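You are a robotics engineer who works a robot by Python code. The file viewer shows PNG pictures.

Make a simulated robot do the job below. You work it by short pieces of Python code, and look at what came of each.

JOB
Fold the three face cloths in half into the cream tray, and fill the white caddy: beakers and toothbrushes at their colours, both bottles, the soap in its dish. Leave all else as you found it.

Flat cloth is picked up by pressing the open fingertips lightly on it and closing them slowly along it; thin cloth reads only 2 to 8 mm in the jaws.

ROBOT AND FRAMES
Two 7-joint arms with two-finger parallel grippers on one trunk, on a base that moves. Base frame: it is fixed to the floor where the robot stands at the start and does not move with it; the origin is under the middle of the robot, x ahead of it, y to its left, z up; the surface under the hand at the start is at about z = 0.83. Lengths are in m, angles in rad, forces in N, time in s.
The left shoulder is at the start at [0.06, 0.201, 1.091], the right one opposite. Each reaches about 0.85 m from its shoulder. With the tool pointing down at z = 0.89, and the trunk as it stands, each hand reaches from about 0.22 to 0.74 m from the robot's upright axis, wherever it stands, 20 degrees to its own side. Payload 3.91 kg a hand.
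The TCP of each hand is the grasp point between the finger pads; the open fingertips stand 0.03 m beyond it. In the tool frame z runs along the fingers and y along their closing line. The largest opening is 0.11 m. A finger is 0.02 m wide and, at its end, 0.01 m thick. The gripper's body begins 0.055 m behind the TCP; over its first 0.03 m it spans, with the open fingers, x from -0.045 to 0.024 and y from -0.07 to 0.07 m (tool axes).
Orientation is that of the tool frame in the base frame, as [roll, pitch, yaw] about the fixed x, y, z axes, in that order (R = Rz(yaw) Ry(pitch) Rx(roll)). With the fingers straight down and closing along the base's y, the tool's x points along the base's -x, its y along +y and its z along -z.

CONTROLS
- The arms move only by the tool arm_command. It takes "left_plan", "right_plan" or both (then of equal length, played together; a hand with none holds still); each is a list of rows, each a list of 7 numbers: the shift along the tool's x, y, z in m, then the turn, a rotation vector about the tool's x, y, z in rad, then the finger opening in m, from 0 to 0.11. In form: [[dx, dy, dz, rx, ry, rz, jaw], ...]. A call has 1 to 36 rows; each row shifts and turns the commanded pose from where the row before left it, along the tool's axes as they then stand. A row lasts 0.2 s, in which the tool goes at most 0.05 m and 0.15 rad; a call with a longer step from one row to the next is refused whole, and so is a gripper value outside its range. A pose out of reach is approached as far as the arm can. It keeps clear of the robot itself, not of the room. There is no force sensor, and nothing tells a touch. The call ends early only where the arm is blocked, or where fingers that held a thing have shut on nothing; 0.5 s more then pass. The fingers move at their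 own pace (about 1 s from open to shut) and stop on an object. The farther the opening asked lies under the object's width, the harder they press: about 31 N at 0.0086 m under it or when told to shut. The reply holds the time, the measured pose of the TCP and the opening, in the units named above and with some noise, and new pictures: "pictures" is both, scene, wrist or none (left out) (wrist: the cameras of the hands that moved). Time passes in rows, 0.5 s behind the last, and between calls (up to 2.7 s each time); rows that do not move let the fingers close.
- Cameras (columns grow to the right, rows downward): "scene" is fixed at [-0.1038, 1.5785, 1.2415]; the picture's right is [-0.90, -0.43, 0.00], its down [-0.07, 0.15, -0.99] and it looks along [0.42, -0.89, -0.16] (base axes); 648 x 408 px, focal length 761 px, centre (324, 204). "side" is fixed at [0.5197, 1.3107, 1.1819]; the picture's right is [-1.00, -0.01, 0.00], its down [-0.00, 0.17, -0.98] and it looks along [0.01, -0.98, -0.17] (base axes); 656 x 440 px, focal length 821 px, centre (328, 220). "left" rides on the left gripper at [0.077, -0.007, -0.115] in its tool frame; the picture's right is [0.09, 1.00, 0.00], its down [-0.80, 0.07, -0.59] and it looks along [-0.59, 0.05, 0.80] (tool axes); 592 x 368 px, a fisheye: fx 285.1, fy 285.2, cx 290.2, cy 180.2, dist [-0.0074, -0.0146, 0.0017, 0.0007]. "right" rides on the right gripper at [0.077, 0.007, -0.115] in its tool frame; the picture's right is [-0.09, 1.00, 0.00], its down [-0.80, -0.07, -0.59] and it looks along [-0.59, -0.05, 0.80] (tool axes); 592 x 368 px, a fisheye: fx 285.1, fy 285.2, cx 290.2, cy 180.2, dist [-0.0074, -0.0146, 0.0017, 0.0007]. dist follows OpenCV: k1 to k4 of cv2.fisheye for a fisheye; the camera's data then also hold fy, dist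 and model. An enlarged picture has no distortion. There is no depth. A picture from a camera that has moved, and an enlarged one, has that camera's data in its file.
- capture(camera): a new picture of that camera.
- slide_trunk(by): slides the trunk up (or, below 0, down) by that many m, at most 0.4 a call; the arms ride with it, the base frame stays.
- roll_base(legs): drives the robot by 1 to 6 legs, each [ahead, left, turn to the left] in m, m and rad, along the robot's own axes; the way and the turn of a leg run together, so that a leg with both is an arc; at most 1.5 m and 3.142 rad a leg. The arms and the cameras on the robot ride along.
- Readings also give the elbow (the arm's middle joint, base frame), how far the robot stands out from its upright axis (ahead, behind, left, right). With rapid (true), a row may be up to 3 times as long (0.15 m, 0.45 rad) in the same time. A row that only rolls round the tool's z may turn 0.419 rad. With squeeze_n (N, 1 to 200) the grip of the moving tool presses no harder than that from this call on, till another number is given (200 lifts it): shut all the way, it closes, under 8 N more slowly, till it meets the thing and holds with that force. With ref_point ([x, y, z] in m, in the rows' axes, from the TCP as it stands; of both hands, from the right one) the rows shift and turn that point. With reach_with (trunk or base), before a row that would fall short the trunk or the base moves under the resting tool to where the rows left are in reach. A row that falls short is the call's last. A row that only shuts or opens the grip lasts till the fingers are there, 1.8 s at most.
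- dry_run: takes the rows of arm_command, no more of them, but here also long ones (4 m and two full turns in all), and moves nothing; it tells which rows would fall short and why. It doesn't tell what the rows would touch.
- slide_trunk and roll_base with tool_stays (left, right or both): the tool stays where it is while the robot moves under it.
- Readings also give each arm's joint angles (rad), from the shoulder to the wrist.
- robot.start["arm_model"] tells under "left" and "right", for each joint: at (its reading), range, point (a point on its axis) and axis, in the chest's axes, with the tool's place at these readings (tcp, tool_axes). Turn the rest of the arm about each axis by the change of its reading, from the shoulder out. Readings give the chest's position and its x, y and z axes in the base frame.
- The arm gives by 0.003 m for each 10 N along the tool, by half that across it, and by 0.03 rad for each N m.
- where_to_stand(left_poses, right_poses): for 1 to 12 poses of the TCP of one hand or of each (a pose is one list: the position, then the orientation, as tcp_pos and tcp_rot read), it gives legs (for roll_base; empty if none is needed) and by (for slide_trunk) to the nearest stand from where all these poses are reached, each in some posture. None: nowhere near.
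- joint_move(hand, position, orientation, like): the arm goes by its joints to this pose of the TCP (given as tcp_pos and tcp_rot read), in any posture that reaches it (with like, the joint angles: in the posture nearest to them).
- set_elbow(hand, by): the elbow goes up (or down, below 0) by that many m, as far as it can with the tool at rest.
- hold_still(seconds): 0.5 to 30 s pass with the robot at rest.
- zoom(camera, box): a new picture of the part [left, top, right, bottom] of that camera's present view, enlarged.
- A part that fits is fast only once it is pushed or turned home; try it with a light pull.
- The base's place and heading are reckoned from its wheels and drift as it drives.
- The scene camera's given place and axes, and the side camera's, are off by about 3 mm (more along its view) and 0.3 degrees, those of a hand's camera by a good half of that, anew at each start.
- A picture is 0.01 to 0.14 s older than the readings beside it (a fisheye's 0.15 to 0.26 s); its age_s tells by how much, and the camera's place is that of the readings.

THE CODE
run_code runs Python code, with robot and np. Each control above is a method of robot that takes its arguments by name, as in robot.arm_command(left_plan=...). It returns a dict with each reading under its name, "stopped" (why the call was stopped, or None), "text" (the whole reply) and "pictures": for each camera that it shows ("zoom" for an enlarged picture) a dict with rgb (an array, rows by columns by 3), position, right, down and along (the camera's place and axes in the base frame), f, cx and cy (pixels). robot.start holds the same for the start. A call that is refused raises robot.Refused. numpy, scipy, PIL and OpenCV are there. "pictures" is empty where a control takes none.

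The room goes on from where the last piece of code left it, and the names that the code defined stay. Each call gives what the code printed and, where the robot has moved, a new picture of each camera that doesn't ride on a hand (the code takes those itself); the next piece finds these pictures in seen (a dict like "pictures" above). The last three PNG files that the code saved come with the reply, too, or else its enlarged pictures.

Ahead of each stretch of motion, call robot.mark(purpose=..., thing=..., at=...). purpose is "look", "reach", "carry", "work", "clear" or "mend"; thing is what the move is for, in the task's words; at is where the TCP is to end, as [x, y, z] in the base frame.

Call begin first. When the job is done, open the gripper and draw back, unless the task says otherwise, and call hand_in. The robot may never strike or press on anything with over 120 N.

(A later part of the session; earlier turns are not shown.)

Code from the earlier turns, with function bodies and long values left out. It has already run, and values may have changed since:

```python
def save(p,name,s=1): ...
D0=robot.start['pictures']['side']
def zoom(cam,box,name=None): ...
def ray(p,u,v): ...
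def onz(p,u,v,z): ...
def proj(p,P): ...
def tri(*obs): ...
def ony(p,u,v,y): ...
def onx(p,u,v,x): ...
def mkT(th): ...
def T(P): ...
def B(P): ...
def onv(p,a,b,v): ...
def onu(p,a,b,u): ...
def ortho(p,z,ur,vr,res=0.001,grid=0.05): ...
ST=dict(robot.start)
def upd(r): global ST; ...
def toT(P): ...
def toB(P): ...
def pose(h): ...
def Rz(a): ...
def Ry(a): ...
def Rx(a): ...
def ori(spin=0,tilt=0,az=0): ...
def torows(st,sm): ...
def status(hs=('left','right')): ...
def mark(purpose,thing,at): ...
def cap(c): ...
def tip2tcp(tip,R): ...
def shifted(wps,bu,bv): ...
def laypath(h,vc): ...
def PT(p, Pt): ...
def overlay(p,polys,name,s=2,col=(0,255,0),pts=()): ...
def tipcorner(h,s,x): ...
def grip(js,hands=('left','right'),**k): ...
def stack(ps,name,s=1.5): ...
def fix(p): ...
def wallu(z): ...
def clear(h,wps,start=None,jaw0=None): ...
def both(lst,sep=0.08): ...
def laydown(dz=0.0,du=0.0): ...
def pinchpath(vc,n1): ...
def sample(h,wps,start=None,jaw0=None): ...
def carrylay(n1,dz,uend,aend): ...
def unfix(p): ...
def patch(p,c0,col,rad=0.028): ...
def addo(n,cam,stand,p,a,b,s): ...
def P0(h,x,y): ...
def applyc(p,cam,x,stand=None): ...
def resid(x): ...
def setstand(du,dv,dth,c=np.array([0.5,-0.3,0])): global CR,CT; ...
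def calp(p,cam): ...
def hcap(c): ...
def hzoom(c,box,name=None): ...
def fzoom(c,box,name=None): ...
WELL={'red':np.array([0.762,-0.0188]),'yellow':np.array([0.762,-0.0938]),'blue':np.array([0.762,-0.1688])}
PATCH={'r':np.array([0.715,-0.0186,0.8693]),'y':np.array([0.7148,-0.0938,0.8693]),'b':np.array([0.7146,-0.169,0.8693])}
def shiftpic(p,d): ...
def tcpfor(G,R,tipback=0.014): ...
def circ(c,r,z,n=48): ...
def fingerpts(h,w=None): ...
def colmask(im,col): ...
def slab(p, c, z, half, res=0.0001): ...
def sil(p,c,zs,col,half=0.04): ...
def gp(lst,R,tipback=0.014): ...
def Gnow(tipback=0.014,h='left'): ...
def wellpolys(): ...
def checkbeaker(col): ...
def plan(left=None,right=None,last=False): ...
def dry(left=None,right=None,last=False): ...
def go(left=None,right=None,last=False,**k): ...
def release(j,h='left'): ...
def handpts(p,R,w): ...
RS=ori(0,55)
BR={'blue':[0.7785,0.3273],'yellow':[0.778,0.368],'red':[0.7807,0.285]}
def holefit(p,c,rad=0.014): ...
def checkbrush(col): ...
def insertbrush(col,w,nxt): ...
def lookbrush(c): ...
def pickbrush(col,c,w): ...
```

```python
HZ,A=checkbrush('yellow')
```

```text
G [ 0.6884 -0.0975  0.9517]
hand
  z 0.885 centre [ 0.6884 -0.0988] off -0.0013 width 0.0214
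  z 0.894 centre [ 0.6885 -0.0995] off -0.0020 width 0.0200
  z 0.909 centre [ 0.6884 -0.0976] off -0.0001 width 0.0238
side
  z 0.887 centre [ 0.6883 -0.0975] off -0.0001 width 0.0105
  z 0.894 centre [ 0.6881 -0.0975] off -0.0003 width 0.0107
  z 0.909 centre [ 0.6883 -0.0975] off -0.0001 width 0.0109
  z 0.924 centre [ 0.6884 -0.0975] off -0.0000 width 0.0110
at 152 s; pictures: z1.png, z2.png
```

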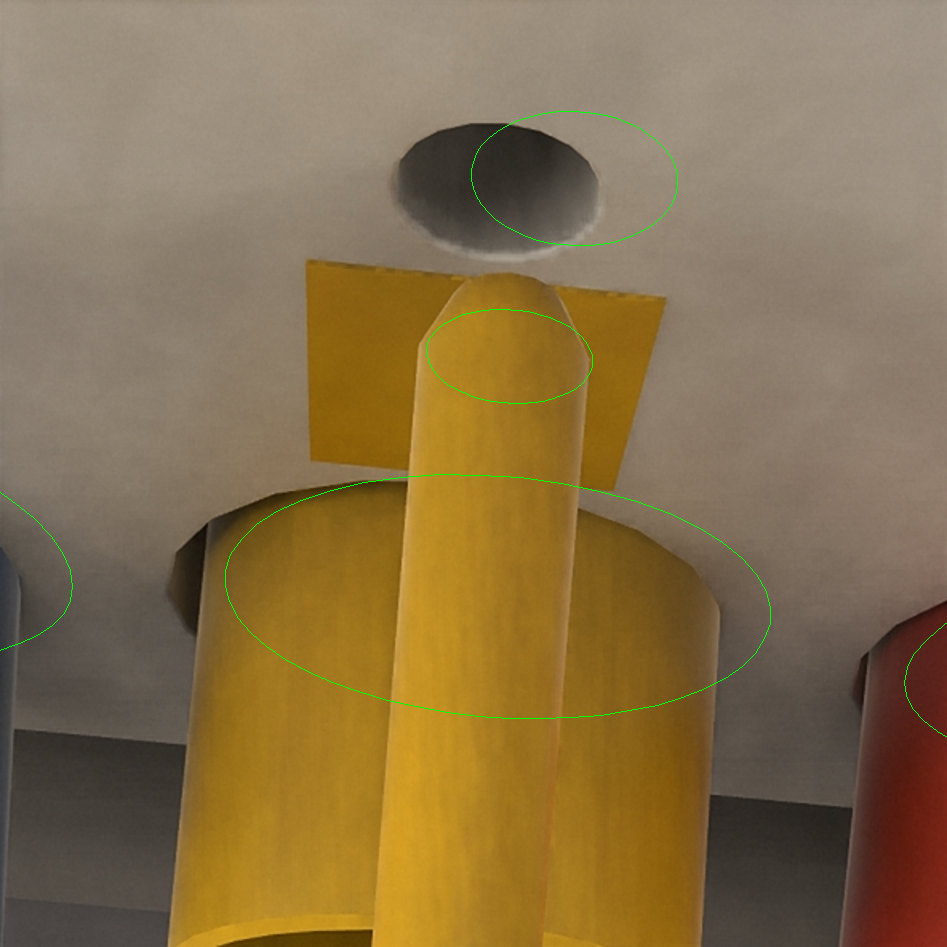

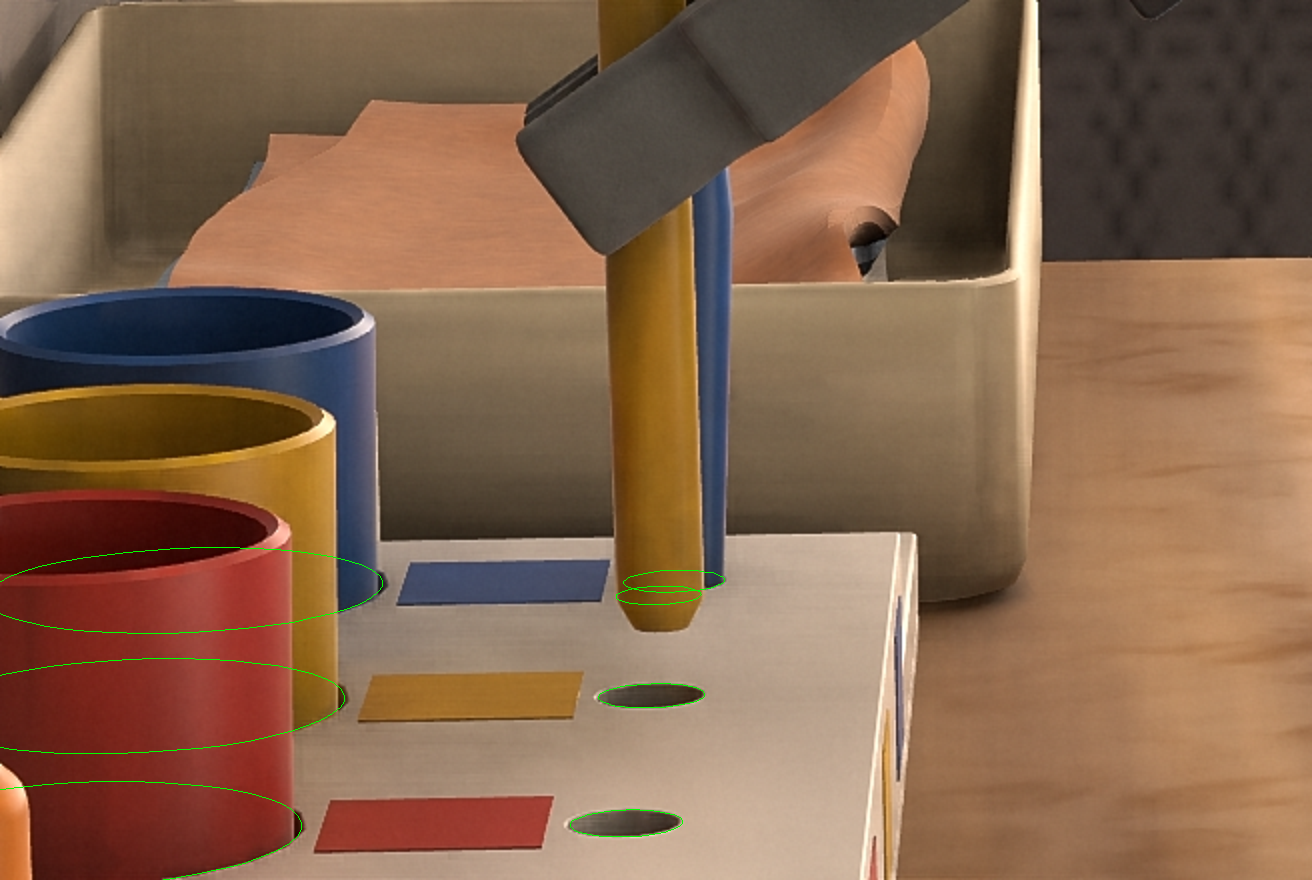

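```python
BR['red']=[0.7807,0.284]
insertbrush('yellow',[0.6898,-0.099],'red')
```

```text
left [ 0.6765 -0.0981  0.9168] z [ 0.82   0.003 -0.572] y [-0.005  1.    -0.001] grip 0.0114 q [-0.92, 1.335, -0.883, 1.571, 0.124, -0.209, 0.599] elbow [ 0.287 -0.134  1.254]
base [0.0399, -0.106, 0.079] chest [0.0436, -0.1094, 1.0893] t 153.6
[ 0.6896 -0.0981  0.9076]
left [ 0.6766 -0.0972  0.9172] z [ 0.819  0.002 -0.574] y [-0.003  1.    -0.001] grip 0.0262 q [-0.918, 1.332, -0.881, 1.571, 0.12, -0.209, 0.597] elbow [ 0.287 -0.133  1.254]
base [0.0399, -0.1061, 0.079] chest [0.0437, -0.1095, 1.0893] t 155.2
every row is in reach
left [0.73   0.2858 0.9433] z [ 0.819  0.003 -0.574] y [-0.004  1.    -0.   ] grip 0.0262 q [0.138, 0.906, -0.447, 1.316, -1.288, -0.353, 1.058] elbow [0.35  0.19  1.273]
base [0.0399, -0.1061, 0.079] chest [0.0438, -0.1082, 1.0897] t 159.8
at 160 s; pictures: scene, side, z2.png
```

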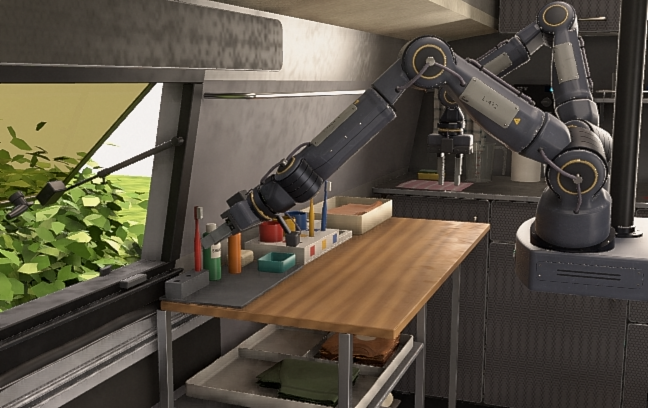

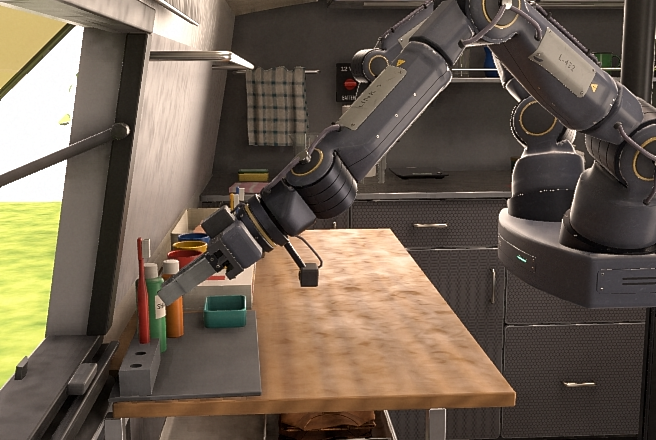

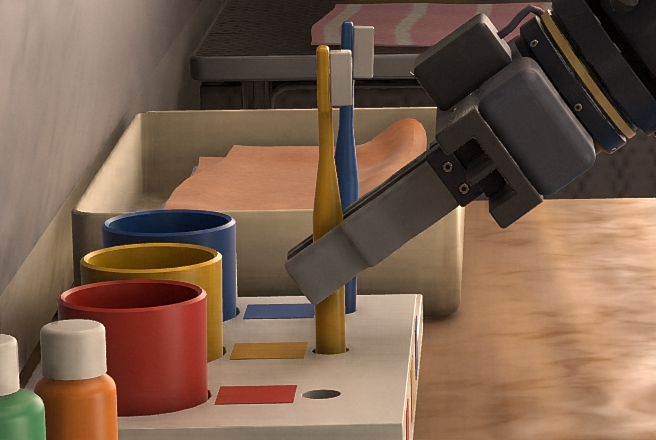

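```python
lookbrush('red')
```

```text
red
  z 0.875 centre [0.7807 0.2828] off -0.0012 width 0.0122
  z 0.890 centre [0.7807 0.2827] off -0.0014 width 0.0121
  z 0.905 centre [0.7807 0.2826] off -0.0015 width 0.0121
  z 0.915 centre [0.7807 0.2825] off -0.0016 width 0.0121
side
  z 0.875 centre [0.7808 0.288 ] off 0.0001 width 0.0112
  z 0.890 centre [0.7808 0.288 ] off 0.0001 width 0.0112
  z 0.905 centre [0.7808 0.288 ] off 0.0001 width 0.0109
at 160 s; pictures: z1.png, z2.png
```

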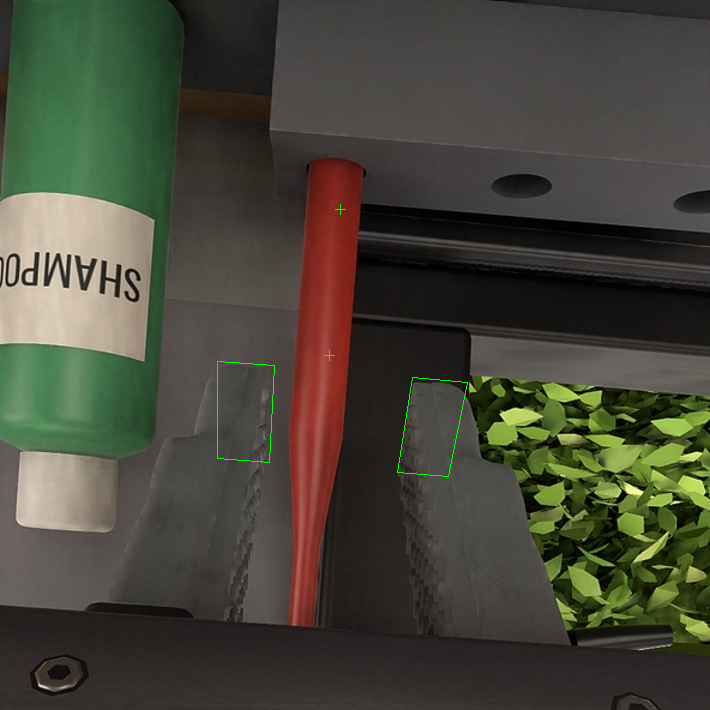

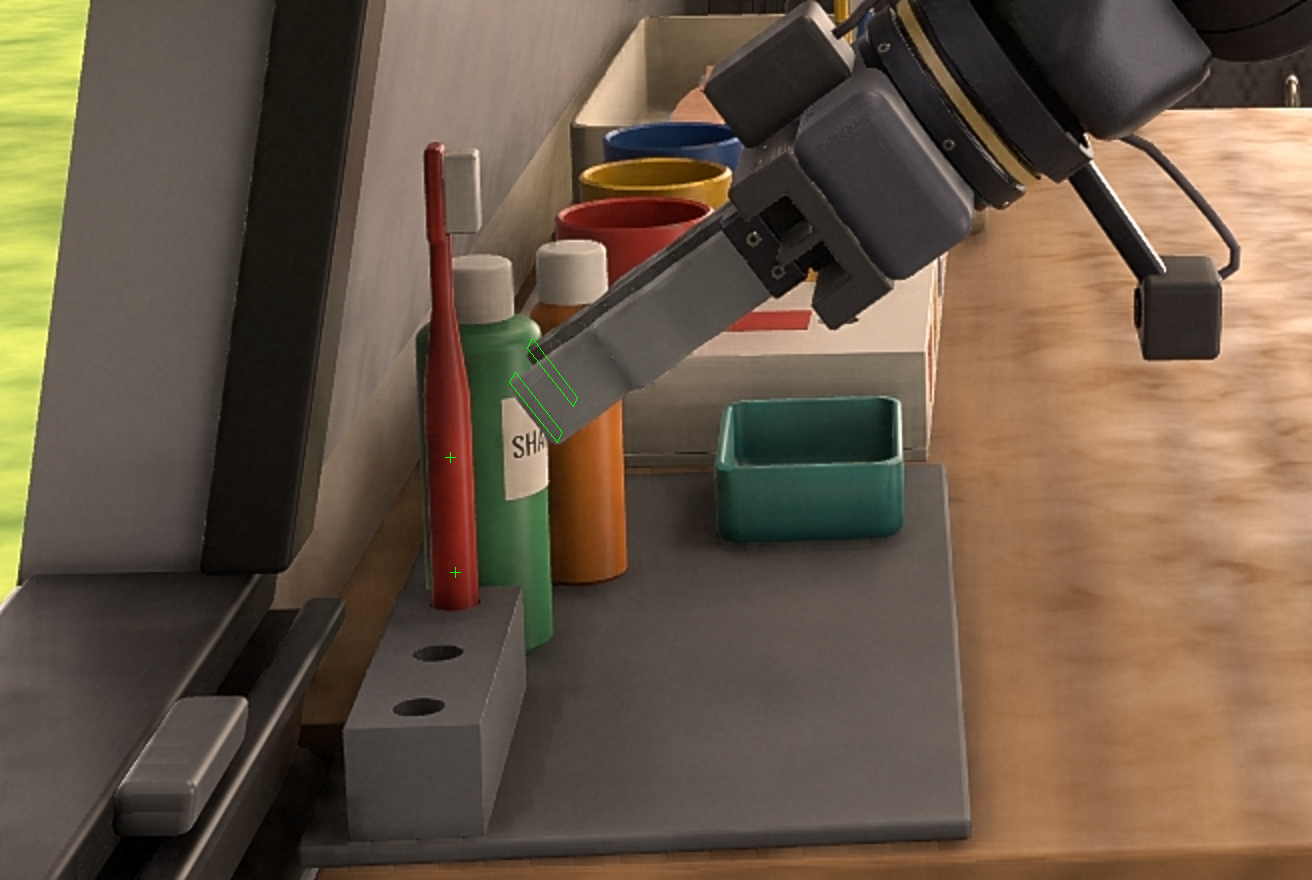

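```python
pickbrush('red',[0.7805,0.283],[0.6902,-0.0225])
```

```text
left [0.7679 0.2826 0.9168] z [ 0.818 -0.004 -0.575] y [ 0.004  1.    -0.001] grip 0.0262 q [0.168, 1.044, -0.428, 1.119, -1.426, -0.332, 1.234] elbow [0.375 0.188 1.233]
base [0.0399, -0.1061, 0.079] chest [0.0439, -0.1082, 1.0897] t 161.2
left [0.768  0.2823 0.9169] z [ 0.82  -0.001 -0.572] y [0.003 1.    0.002] grip 0.0114 q [0.169, 1.044, -0.422, 1.122, -1.407, -0.328, 1.208] elbow [0.374 0.189 1.233]
base [0.0399, -0.1061, 0.079] chest [0.0439, -0.1081, 1.0897] t 162.6
every row is in reach
left [ 0.6772 -0.0224  0.9613] z [ 0.821 -0.003 -0.571] y [0.004 1.    0.001] grip 0.0114 q [-0.799, 1.107, -0.857, 1.686, -0.14, -0.267, 0.607] elbow [ 0.298 -0.067  1.307]
base [0.0399, -0.1061, 0.079] chest [0.0437, -0.1093, 1.0897] t 167.5
at 168 s; pictures: scene, side
```

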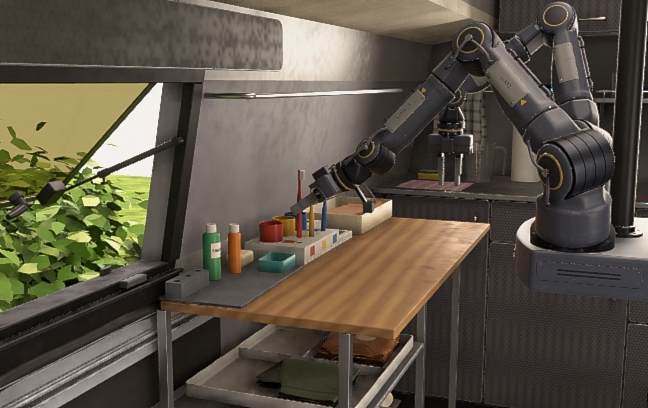

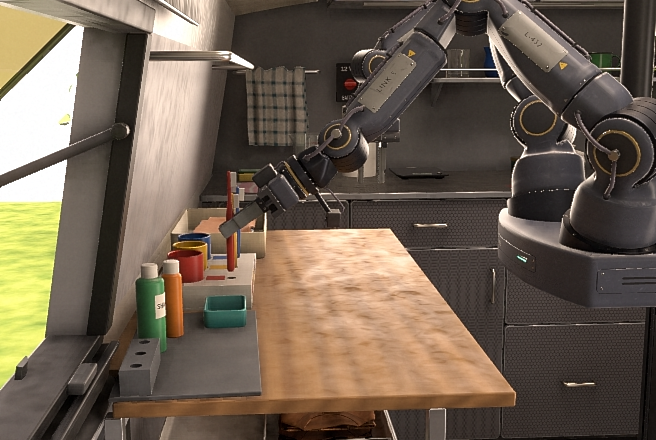

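```python
HZ,A=checkbrush('red')
```

```text
G [ 0.6903 -0.0224  0.9522]
hand
  z 0.885 centre [ 0.6903 -0.0225] off -0.0001 width 0.0238
  z 0.894 centre [ 0.6903 -0.0225] off -0.0001 width 0.0238
  z 0.909 centre [ 0.6903 -0.0225] off -0.0001 width 0.0238
side
  z 0.887 centre [ 0.6908 -0.0224] off 0.0004 width 0.0113
  z 0.894 centre [ 0.6907 -0.0224] off 0.0003 width 0.0109
  z 0.909 centre [ 0.6907 -0.0224] off 0.0003 width 0.0115
  z 0.924 centre [ 0.6905 -0.0224] off 0.0001 width 0.0115
at 168 s; pictures: z1.png, z2.png
```

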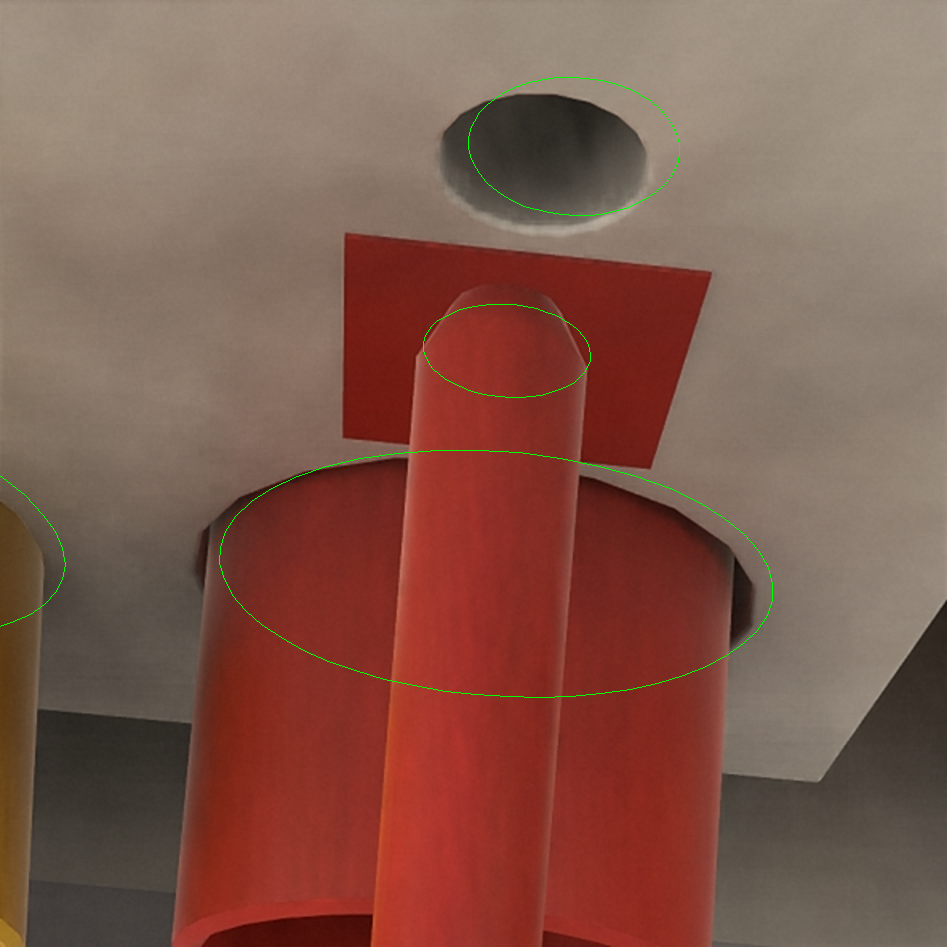

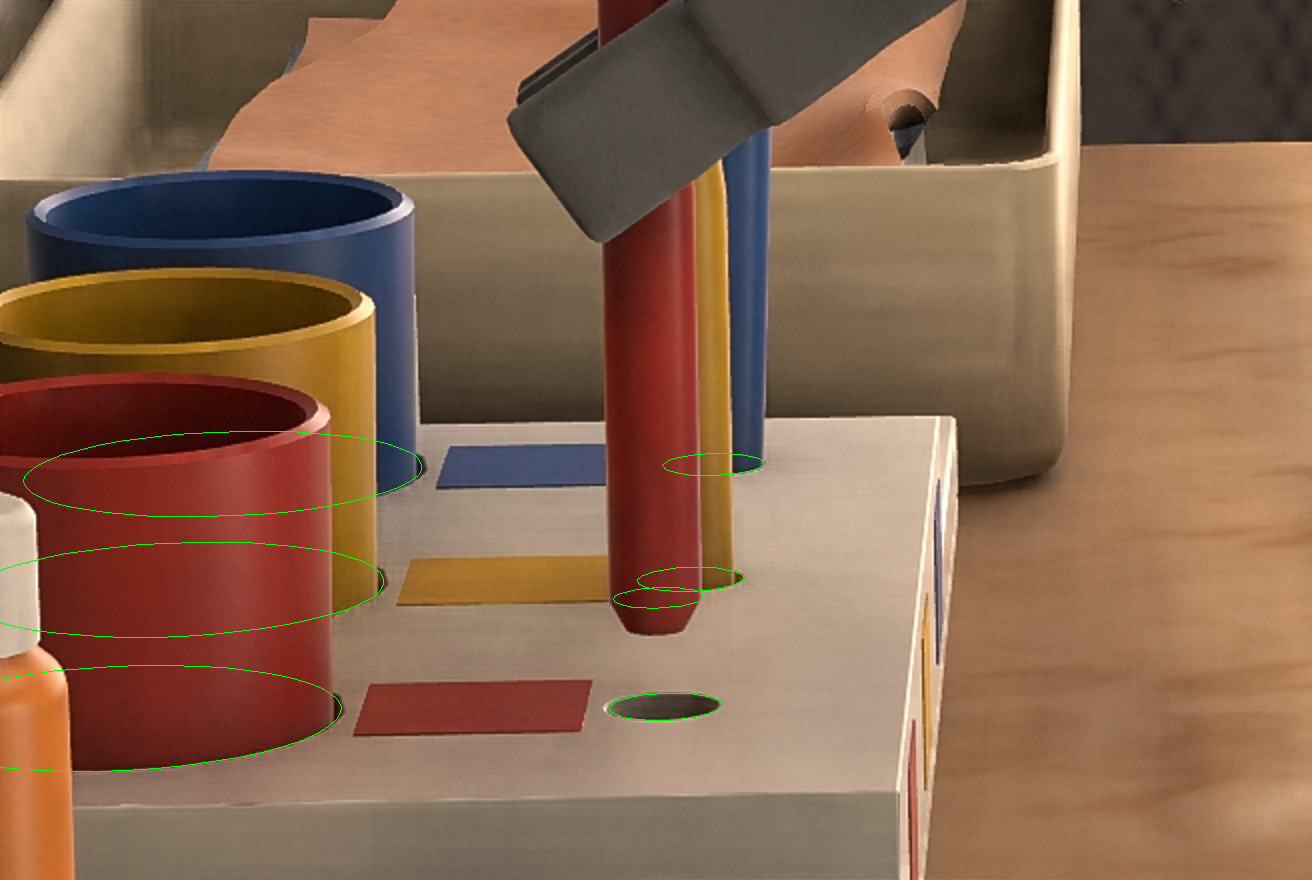

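```python
insertbrush('red',[0.6895,-0.0206],None)
A=fzoom('scene',[245,170,385,280],'z1.png')
for c in('green','orange'):
    P={'green':[0.7784,0.2334],'orange':[0.7607,0.170]}[c]
    print(c,'side');sil(fzoom('side',[120,245,230,365]),P,[0.85,0.875,0.915],c,0.025)
    print(c,'scene');sil(fzoom('scene',[170,210,278,290]),P,[0.85,0.875,0.915],c,0.025)
A=fzoom('side',[120,245,260,365]);overlay(A,[circ([0.7784,0.2334],0.0175,z) for z in(0.836,0.925)]+[circ([0.7784,0.2334],0.01,z) for z in(0.933,0.95)]+[circ([0.7607,0.170],0.013,z) for z in(0.836,0.917)]+[circ([0.7607,0.170],0.01,z) for z in(0.923,0.94)],'z3.png',2)
```

```text
left [ 0.6766 -0.0209  0.9171] z [ 0.815  0.003 -0.579] y [-0.005  1.    -0.002] grip 0.0114 q [-0.763, 1.213, -0.845, 1.672, -0.084, -0.339, 0.616] elbow [ 0.316 -0.081  1.276]
base [0.0399, -0.1061, 0.079] chest [0.0437, -0.1093, 1.0897] t 169.4
[ 0.6896 -0.0208  0.9078]
left [ 0.6767 -0.0205  0.9171] z [ 0.815  0.003 -0.579] y [-0.005  1.    -0.001] grip 0.0262 q [-0.763, 1.213, -0.845, 1.67, -0.086, -0.337, 0.616] elbow [ 0.317 -0.08   1.276]
base [0.0399, -0.1061, 0.079] chest [0.0437, -0.1093, 1.0897] t 170.6
green side
  z 0.850 centre [0.7663 0.2316] off -0.0123 width 0.0077
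  z 0.875 centre [0.7791 0.2335] off 0.0007 width 0.0333
  z 0.915 centre [0.7794 0.2336] off 0.0010 width 0.0335
green scene
  z 0.850 centre [0.774  0.2309] off -0.0051 width 0.0239
  z 0.875 centre [0.7789 0.2337] off 0.0005 width 0.0341
  z 0.915 centre [0.7791 0.2338] off 0.0008 width 0.0346
orange side
  z 0.850 centre [0.7588 0.1698] off -0.0020 width 0.0223
  z 0.875 centre [0.762  0.1702] off 0.0013 width 0.0152
  z 0.915 centre [0.7627 0.1703] off 0.0020 width 0.0155
orange scene
  z 0.850 centre [0.7642 0.1718] off 0.0039 width 0.0158
  z 0.875 centre [0.7639 0.1717] off 0.0036 width 0.0147
  z 0.915 centre [0.7645 0.172 ] off 0.0042 width 0.0145
at 171 s; pictures: scene, side, z2.png, z1.png, z3.png
```

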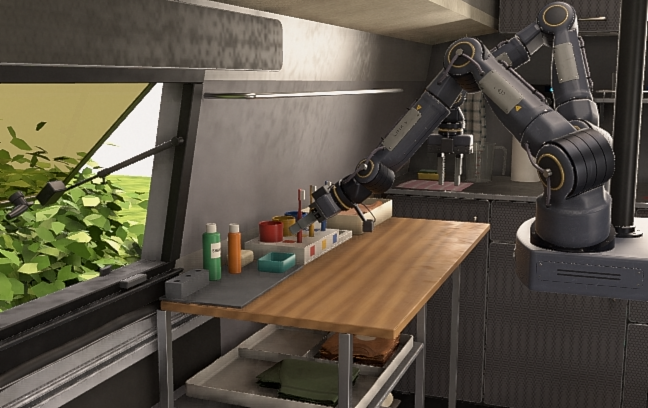

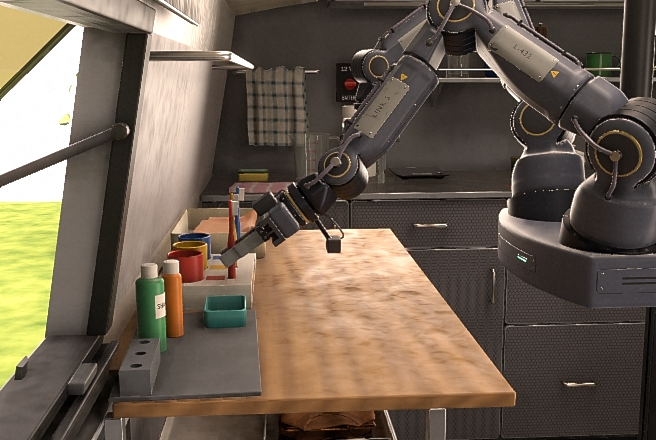

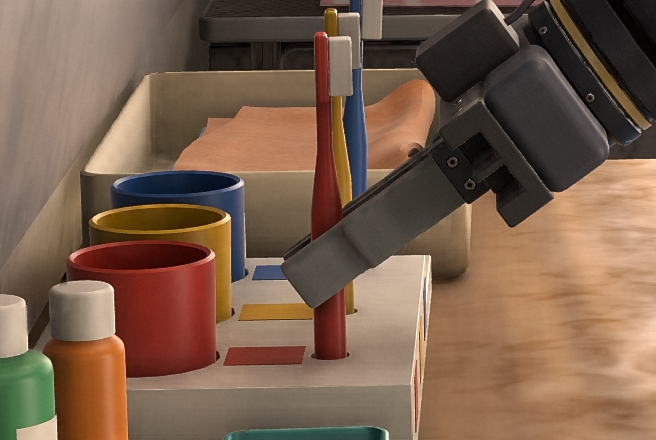

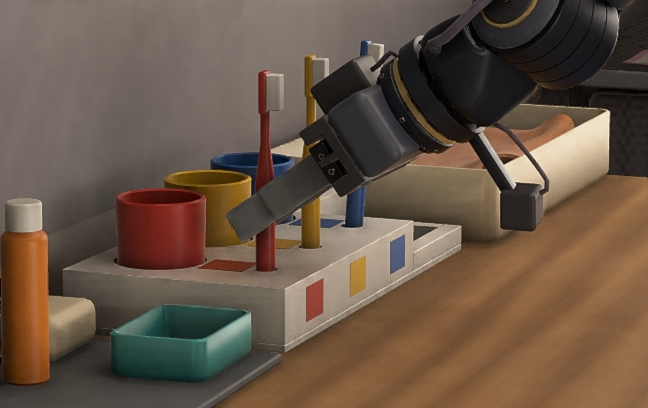

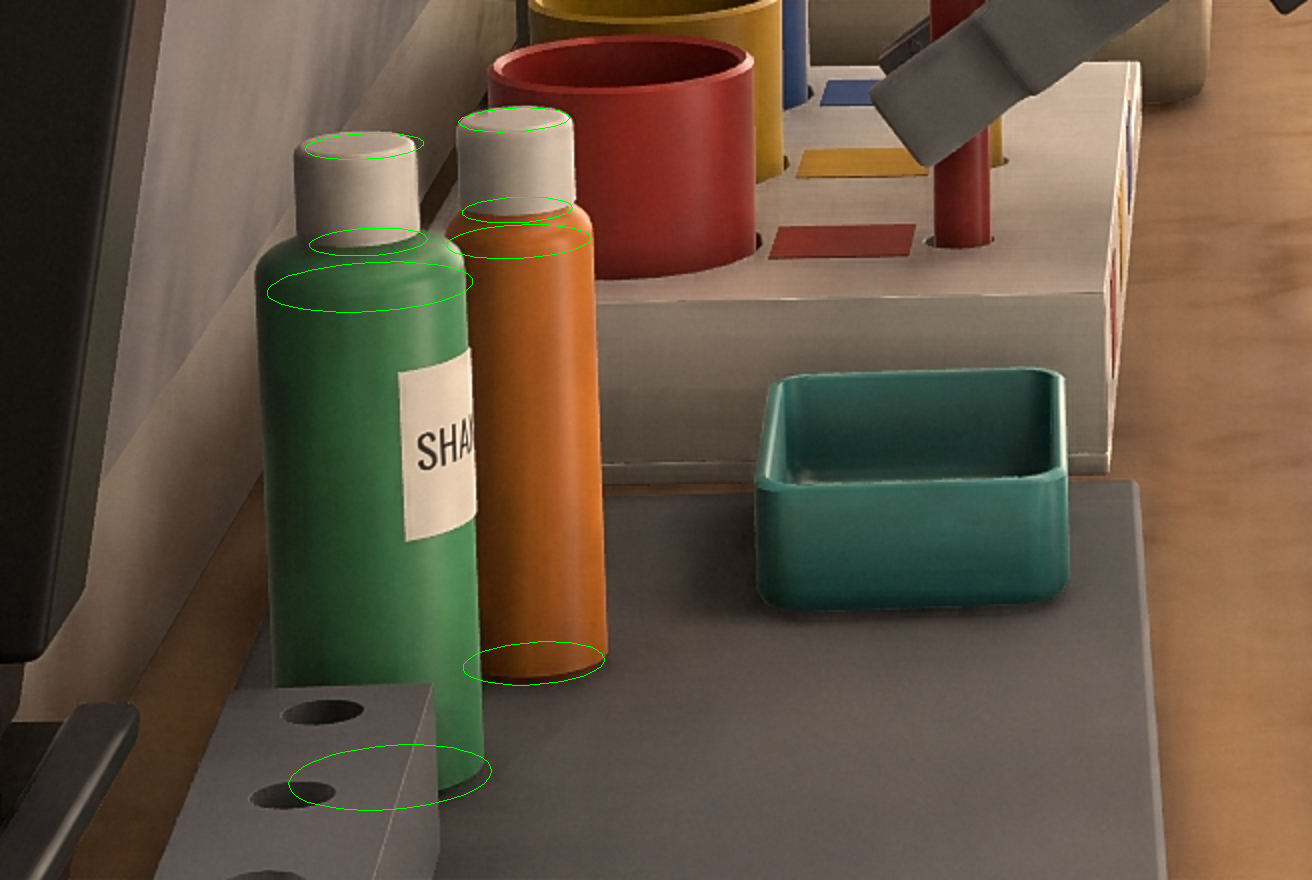

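```python
RO=ori(0,50)
g0=pose('left')[0]
G=np.array([0.7607,0.1655,0.90]);g=tcpfor(G,RO)
wl=[(g0-0.025*RS[:,2]+[0,0,.001],RS,0.026,2),(g0-0.06*RS[:,2]+[0,0.003,0],RS,0.028,2),([0.638,0.08,0.955],ori(0,53),0.036,3),([0.69,0.158,0.953],RO,0.042,3),(g-0.05*RO[:,2],RO,0.042,2)]
if dry(wl):
    mark('reach','orange bottle',wl[-1][0]);r=go(wl)
```

```text
every row is in reach
left [0.7088 0.1654 0.9417] z [ 0.769 -0.004 -0.639] y [ 0.001  1.    -0.004] grip 0.0403 q [-0.141, 0.876, -0.489, 1.529, -0.836, -0.209, 0.735] elbow [0.344 0.124 1.305]
base [0.0399, -0.1061, 0.079] chest [0.0438, -0.1086, 1.0894] t 174.4
at 174 s; pictures: scene, side
```

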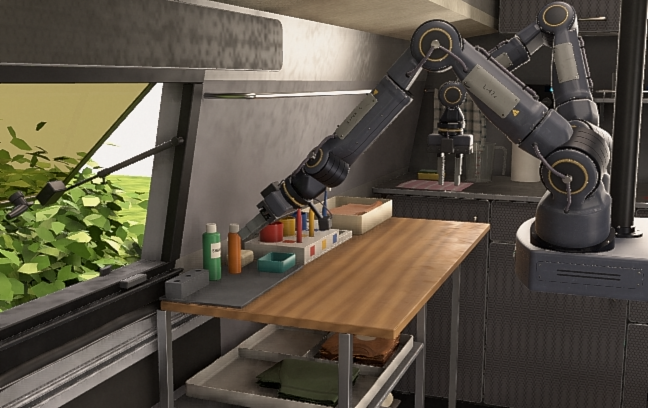

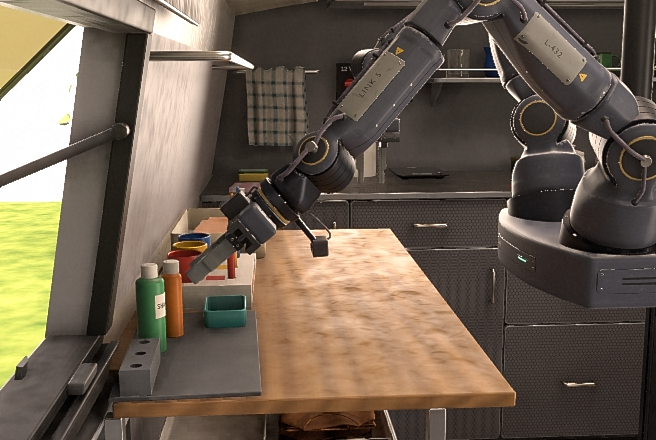

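```python
def colmask(im,col):
    f=im.astype(float);r_,g_,b_=f[...,0],f[...,1],f[...,2];s=f.sum(2)+1e-6
    if col=='blue': return (b_-r_)/s>0.13
    if col=='red': return ((r_-g_)/s>0.3)&(g_/(r_+1)<0.42)
    if col=='yellow': return ((g_-b_)/s>0.22)&(g_/(r_+1)>0.58)
    if col=='green': return (g_-r_)/s>0.06
    if col=='orange': return ((r_-b_)/s>0.27)&(g_/(r_+1)>0.3)&(g_/(r_+1)<0.68)
HZo=hzoom('left',[150,10,420,220])
sil(HZo,[0.7607,0.1655],[0.85,0.875,0.90],'orange',0.025)
sil(HZo,[0.780,0.229],[0.85,0.87],'green',0.03)
overlay(HZo,fingerpts('left')+[circ([0.7607,0.1655],0.013,0.837)],'z1.png',1.7)
A=fzoom('side',[120,205,280,365],'z2.png')
A=fzoom('scene',[200,170,380,290],'z3.png')
```

```text
z 0.850 centre [0.7607 0.1655] off 0.0000 width 0.0270
  z 0.875 centre [0.7607 0.1651] off -0.0005 width 0.0274
  z 0.900 centre [0.7607 0.165 ] off -0.0005 width 0.0271
  z 0.850 centre [0.78   0.2291] off 0.0001 width 0.0358
  z 0.870 centre [0.78  0.229] off 0.0000 width 0.0362
at 174 s; pictures: z1.png, z2.png, z3.png
```

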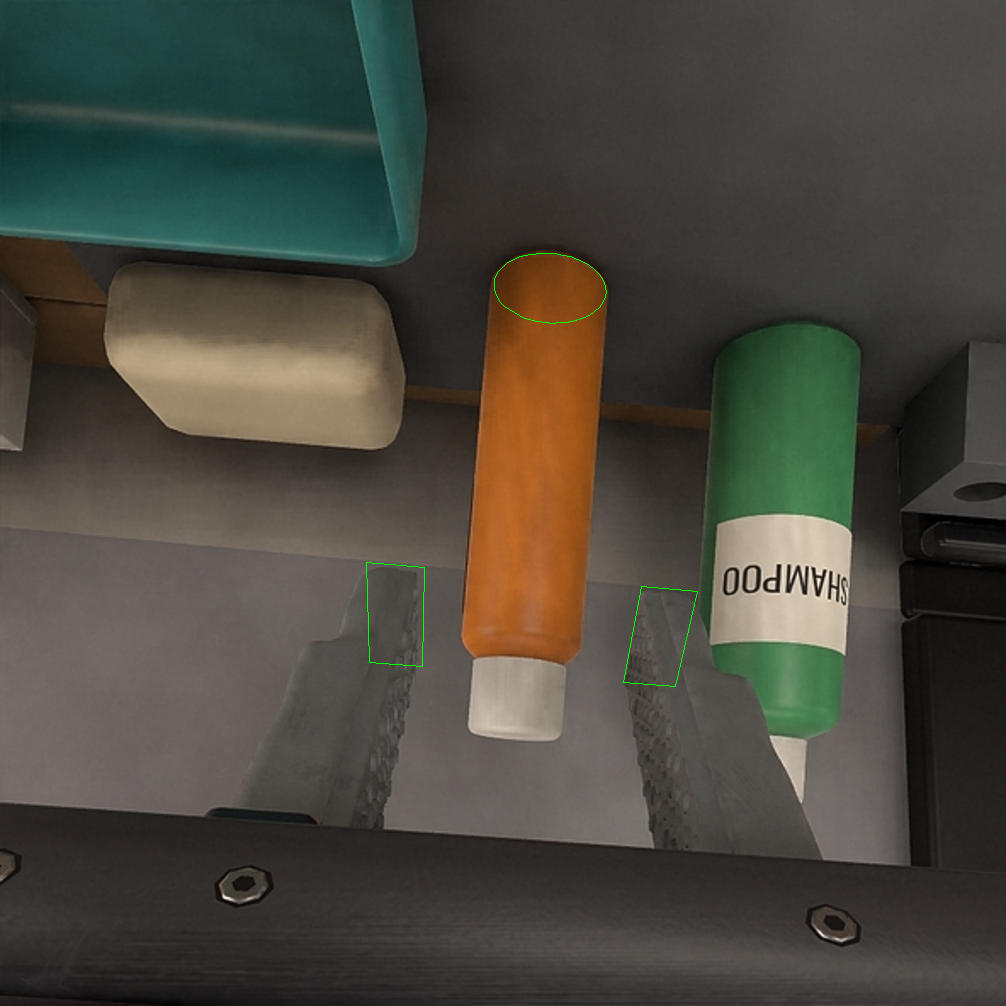

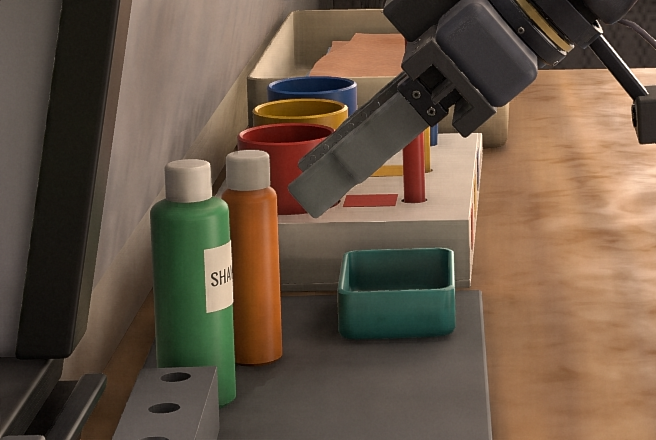

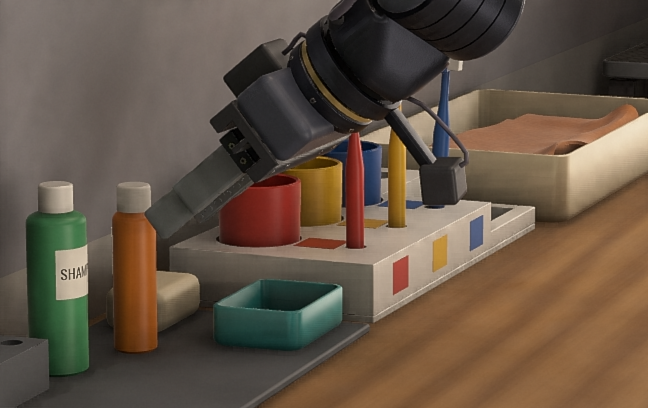

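```python
G=np.array([0.7605,0.1654,0.90]);g=tcpfor(G,RO)
mark('reach','orange bottle',g)
r=go([(g-0.026*RO[:,2],RO,0.041,2),(g,RO,0.041,3)])
r=grip([0.0],('left',),squeeze_n=12)
if 0.023<ST['left_grip_width']<0.029:
    G=Gnow()
    wl=gp([(G+[-0.004,0,0.022],0,2),([0.70,0.155,0.946],0,3),([0.615,0.09,0.95],0,4)],RO)
    if dry(wl):
        mark('carry','orange bottle',wl[-1][0]+[0,-0.16,0]);r=go(wl)
        r=upd(robot.roll_base(legs=[[0.003,-0.16,0.0]]));status()
```

```text
left [0.7491 0.1651 0.91  ] z [ 0.767  0.002 -0.642] y [0.001 1.    0.004] grip 0.0403 q [-0.044, 1.004, -0.38, 1.333, -0.888, -0.138, 0.756] elbow [0.371 0.135 1.264]
base [0.0399, -0.1061, 0.079] chest [0.0439, -0.1085, 1.0894] t 175.9
left [0.7487 0.1656 0.911 ] z [ 0.766  0.002 -0.643] y [0.001 1.    0.006] grip 0.0262 q [-0.038, 1.0, -0.372, 1.332, -0.897, -0.129, 0.754] elbow [0.371 0.136 1.265]
base [0.0399, -0.1061, 0.079] chest [0.0437, -0.1085, 1.0895] t 177.3
every row is in reach
left [0.6031 0.0891 0.9602] z [ 0.766 -0.004 -0.643] y [ 0.002  1.    -0.004] grip 0.0262 q [-0.632, 0.829, -0.846, 1.981, -0.447, -0.4, 0.586] elbow [0.288 0.024 1.355]
base [0.0399, -0.106, 0.079] chest [0.0436, -0.1088, 1.0902] t 179.7
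left [ 0.6065 -0.0667  0.9602] z [ 0.766 -0.003 -0.643] y [ 0.     1.    -0.004] grip 0.0262 q [-0.632, 0.829, -0.846, 1.981, -0.447, -0.4, 0.586] elbow [ 0.292 -0.132  1.355]
right [ 0.4248 -0.5568  0.9997] z [ 0.  0. -1.] y [-1.    -0.007 -0.   ] grip 0.0304 q [0.496, 0.276, 0.447, 1.974, -0.576, 0.974, -1.295] elbow [ 0.174 -0.628  1.381]
base [0.0561, -0.2655, 0.08] chest [0.0589, -0.2654, 1.0902] t 181.5
at 182 s; pictures: scene, side
```

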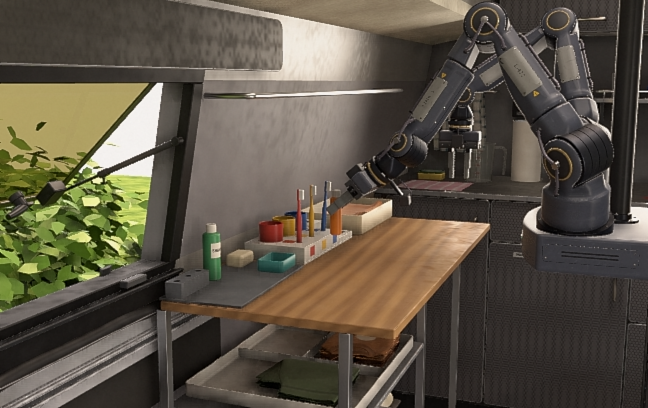

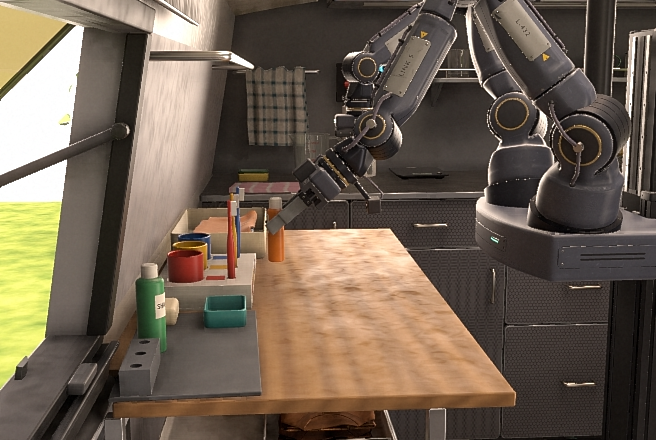

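```python
H=hcap('left');save(H,'z1.png',2)
H2=hzoom('left',[130,30,450,230])
for c,P0_ in PATCH.items():
    try:
        P,a=patch(H2,P0_,c,0.02);print(c,(P-P0_)[:2],round(a))
    except Exception as e: print(c,'none')
overlay(H2,wellpolys(),'z2.png',1.8,pts=[[0.6895,WELL[c][1],z] for c in WELL for z in(0.93,0.996)])
A=fzoom('side',[160,170,330,300]);overlay(A,fingerpts('left')+[circ(Gnow(),0.013,Gnow()[2]-0.064)],'z3.png',2,pts=[[0.6895,WELL[c][1],z] for c in WELL for z in(0.93,0.996)])
```

```text
r [0.0008 0.0057] 451
y [ 0.0007 -0.0059] 417
b [0.0049 0.0005] 551
at 182 s; pictures: z1.png, z2.png, z3.png
```

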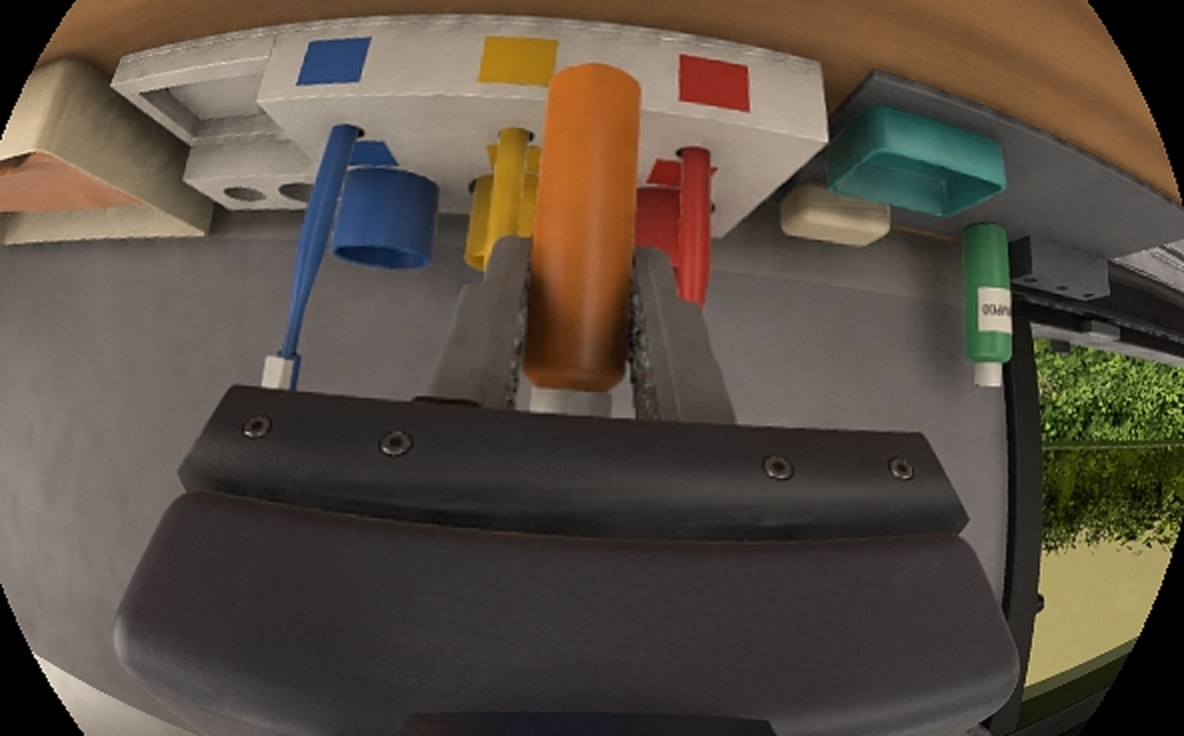

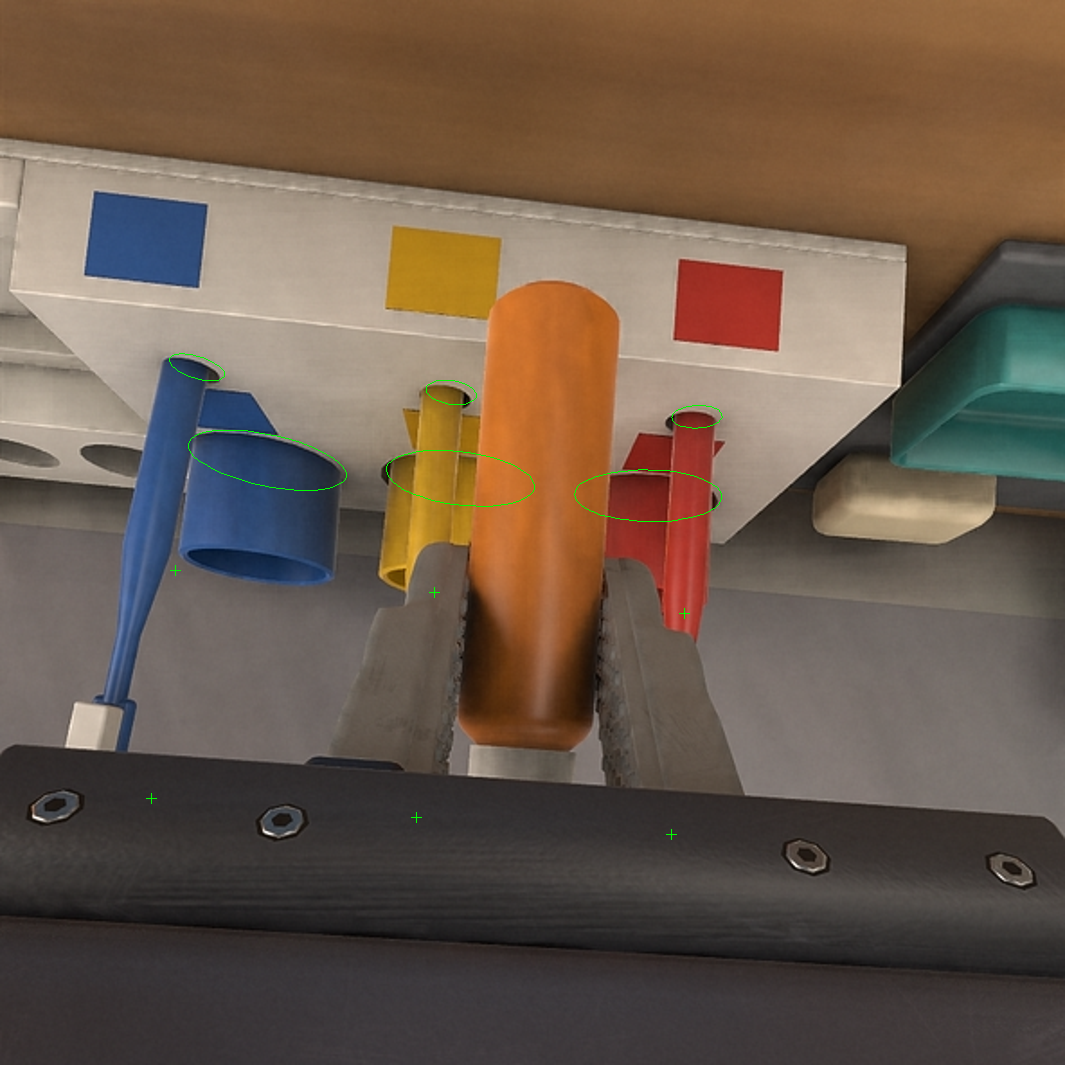

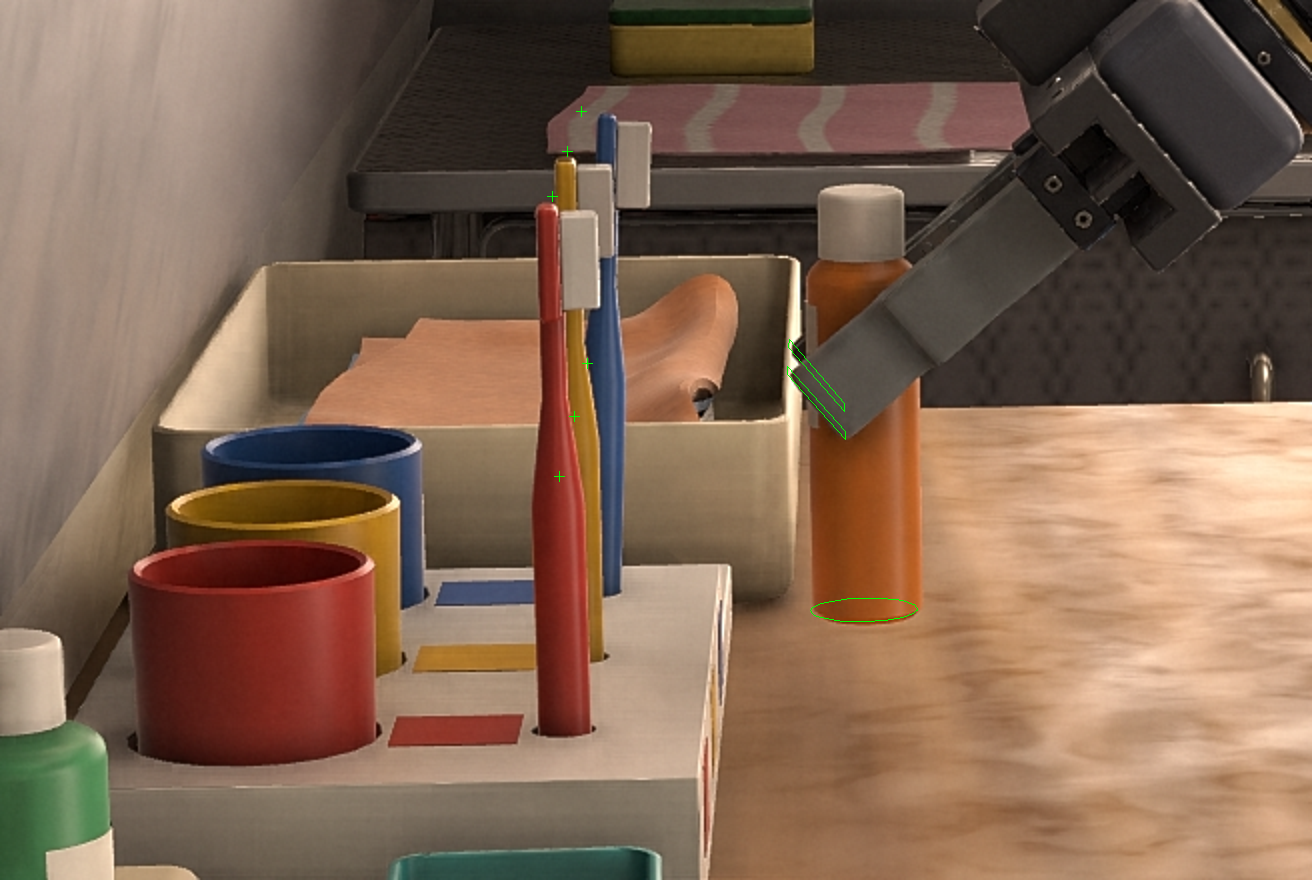

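```python
BW={'green':np.array([0.7752,-0.2248]),'orange':np.array([0.775,-0.2715])}
wl=gp([([0.625,-0.215,0.95],0,5),([0.70,-0.272,0.948],0,3),([0.775,-0.2735,0.941],0,4)],RO)
clear('left',wl)
if dry(wl):
    mark('carry','orange bottle',wl[-1][0]);r=go(wl)
```

```text
left wall clearance 0.037 (row 11), rail 0.083 (row 11)
every row is in reach
left [ 0.763  -0.2735  0.9511] z [ 0.766 -0.003 -0.643] y [ 0.     1.    -0.004] grip 0.0262 q [-0.709, 1.306, -0.745, 1.122, -0.061, 0.178, 0.602] elbow [ 0.339 -0.24   1.246]
base [0.0561, -0.2655, 0.08] chest [0.0592, -0.2656, 1.0902] t 184.4
at 184 s; pictures: scene, side
```

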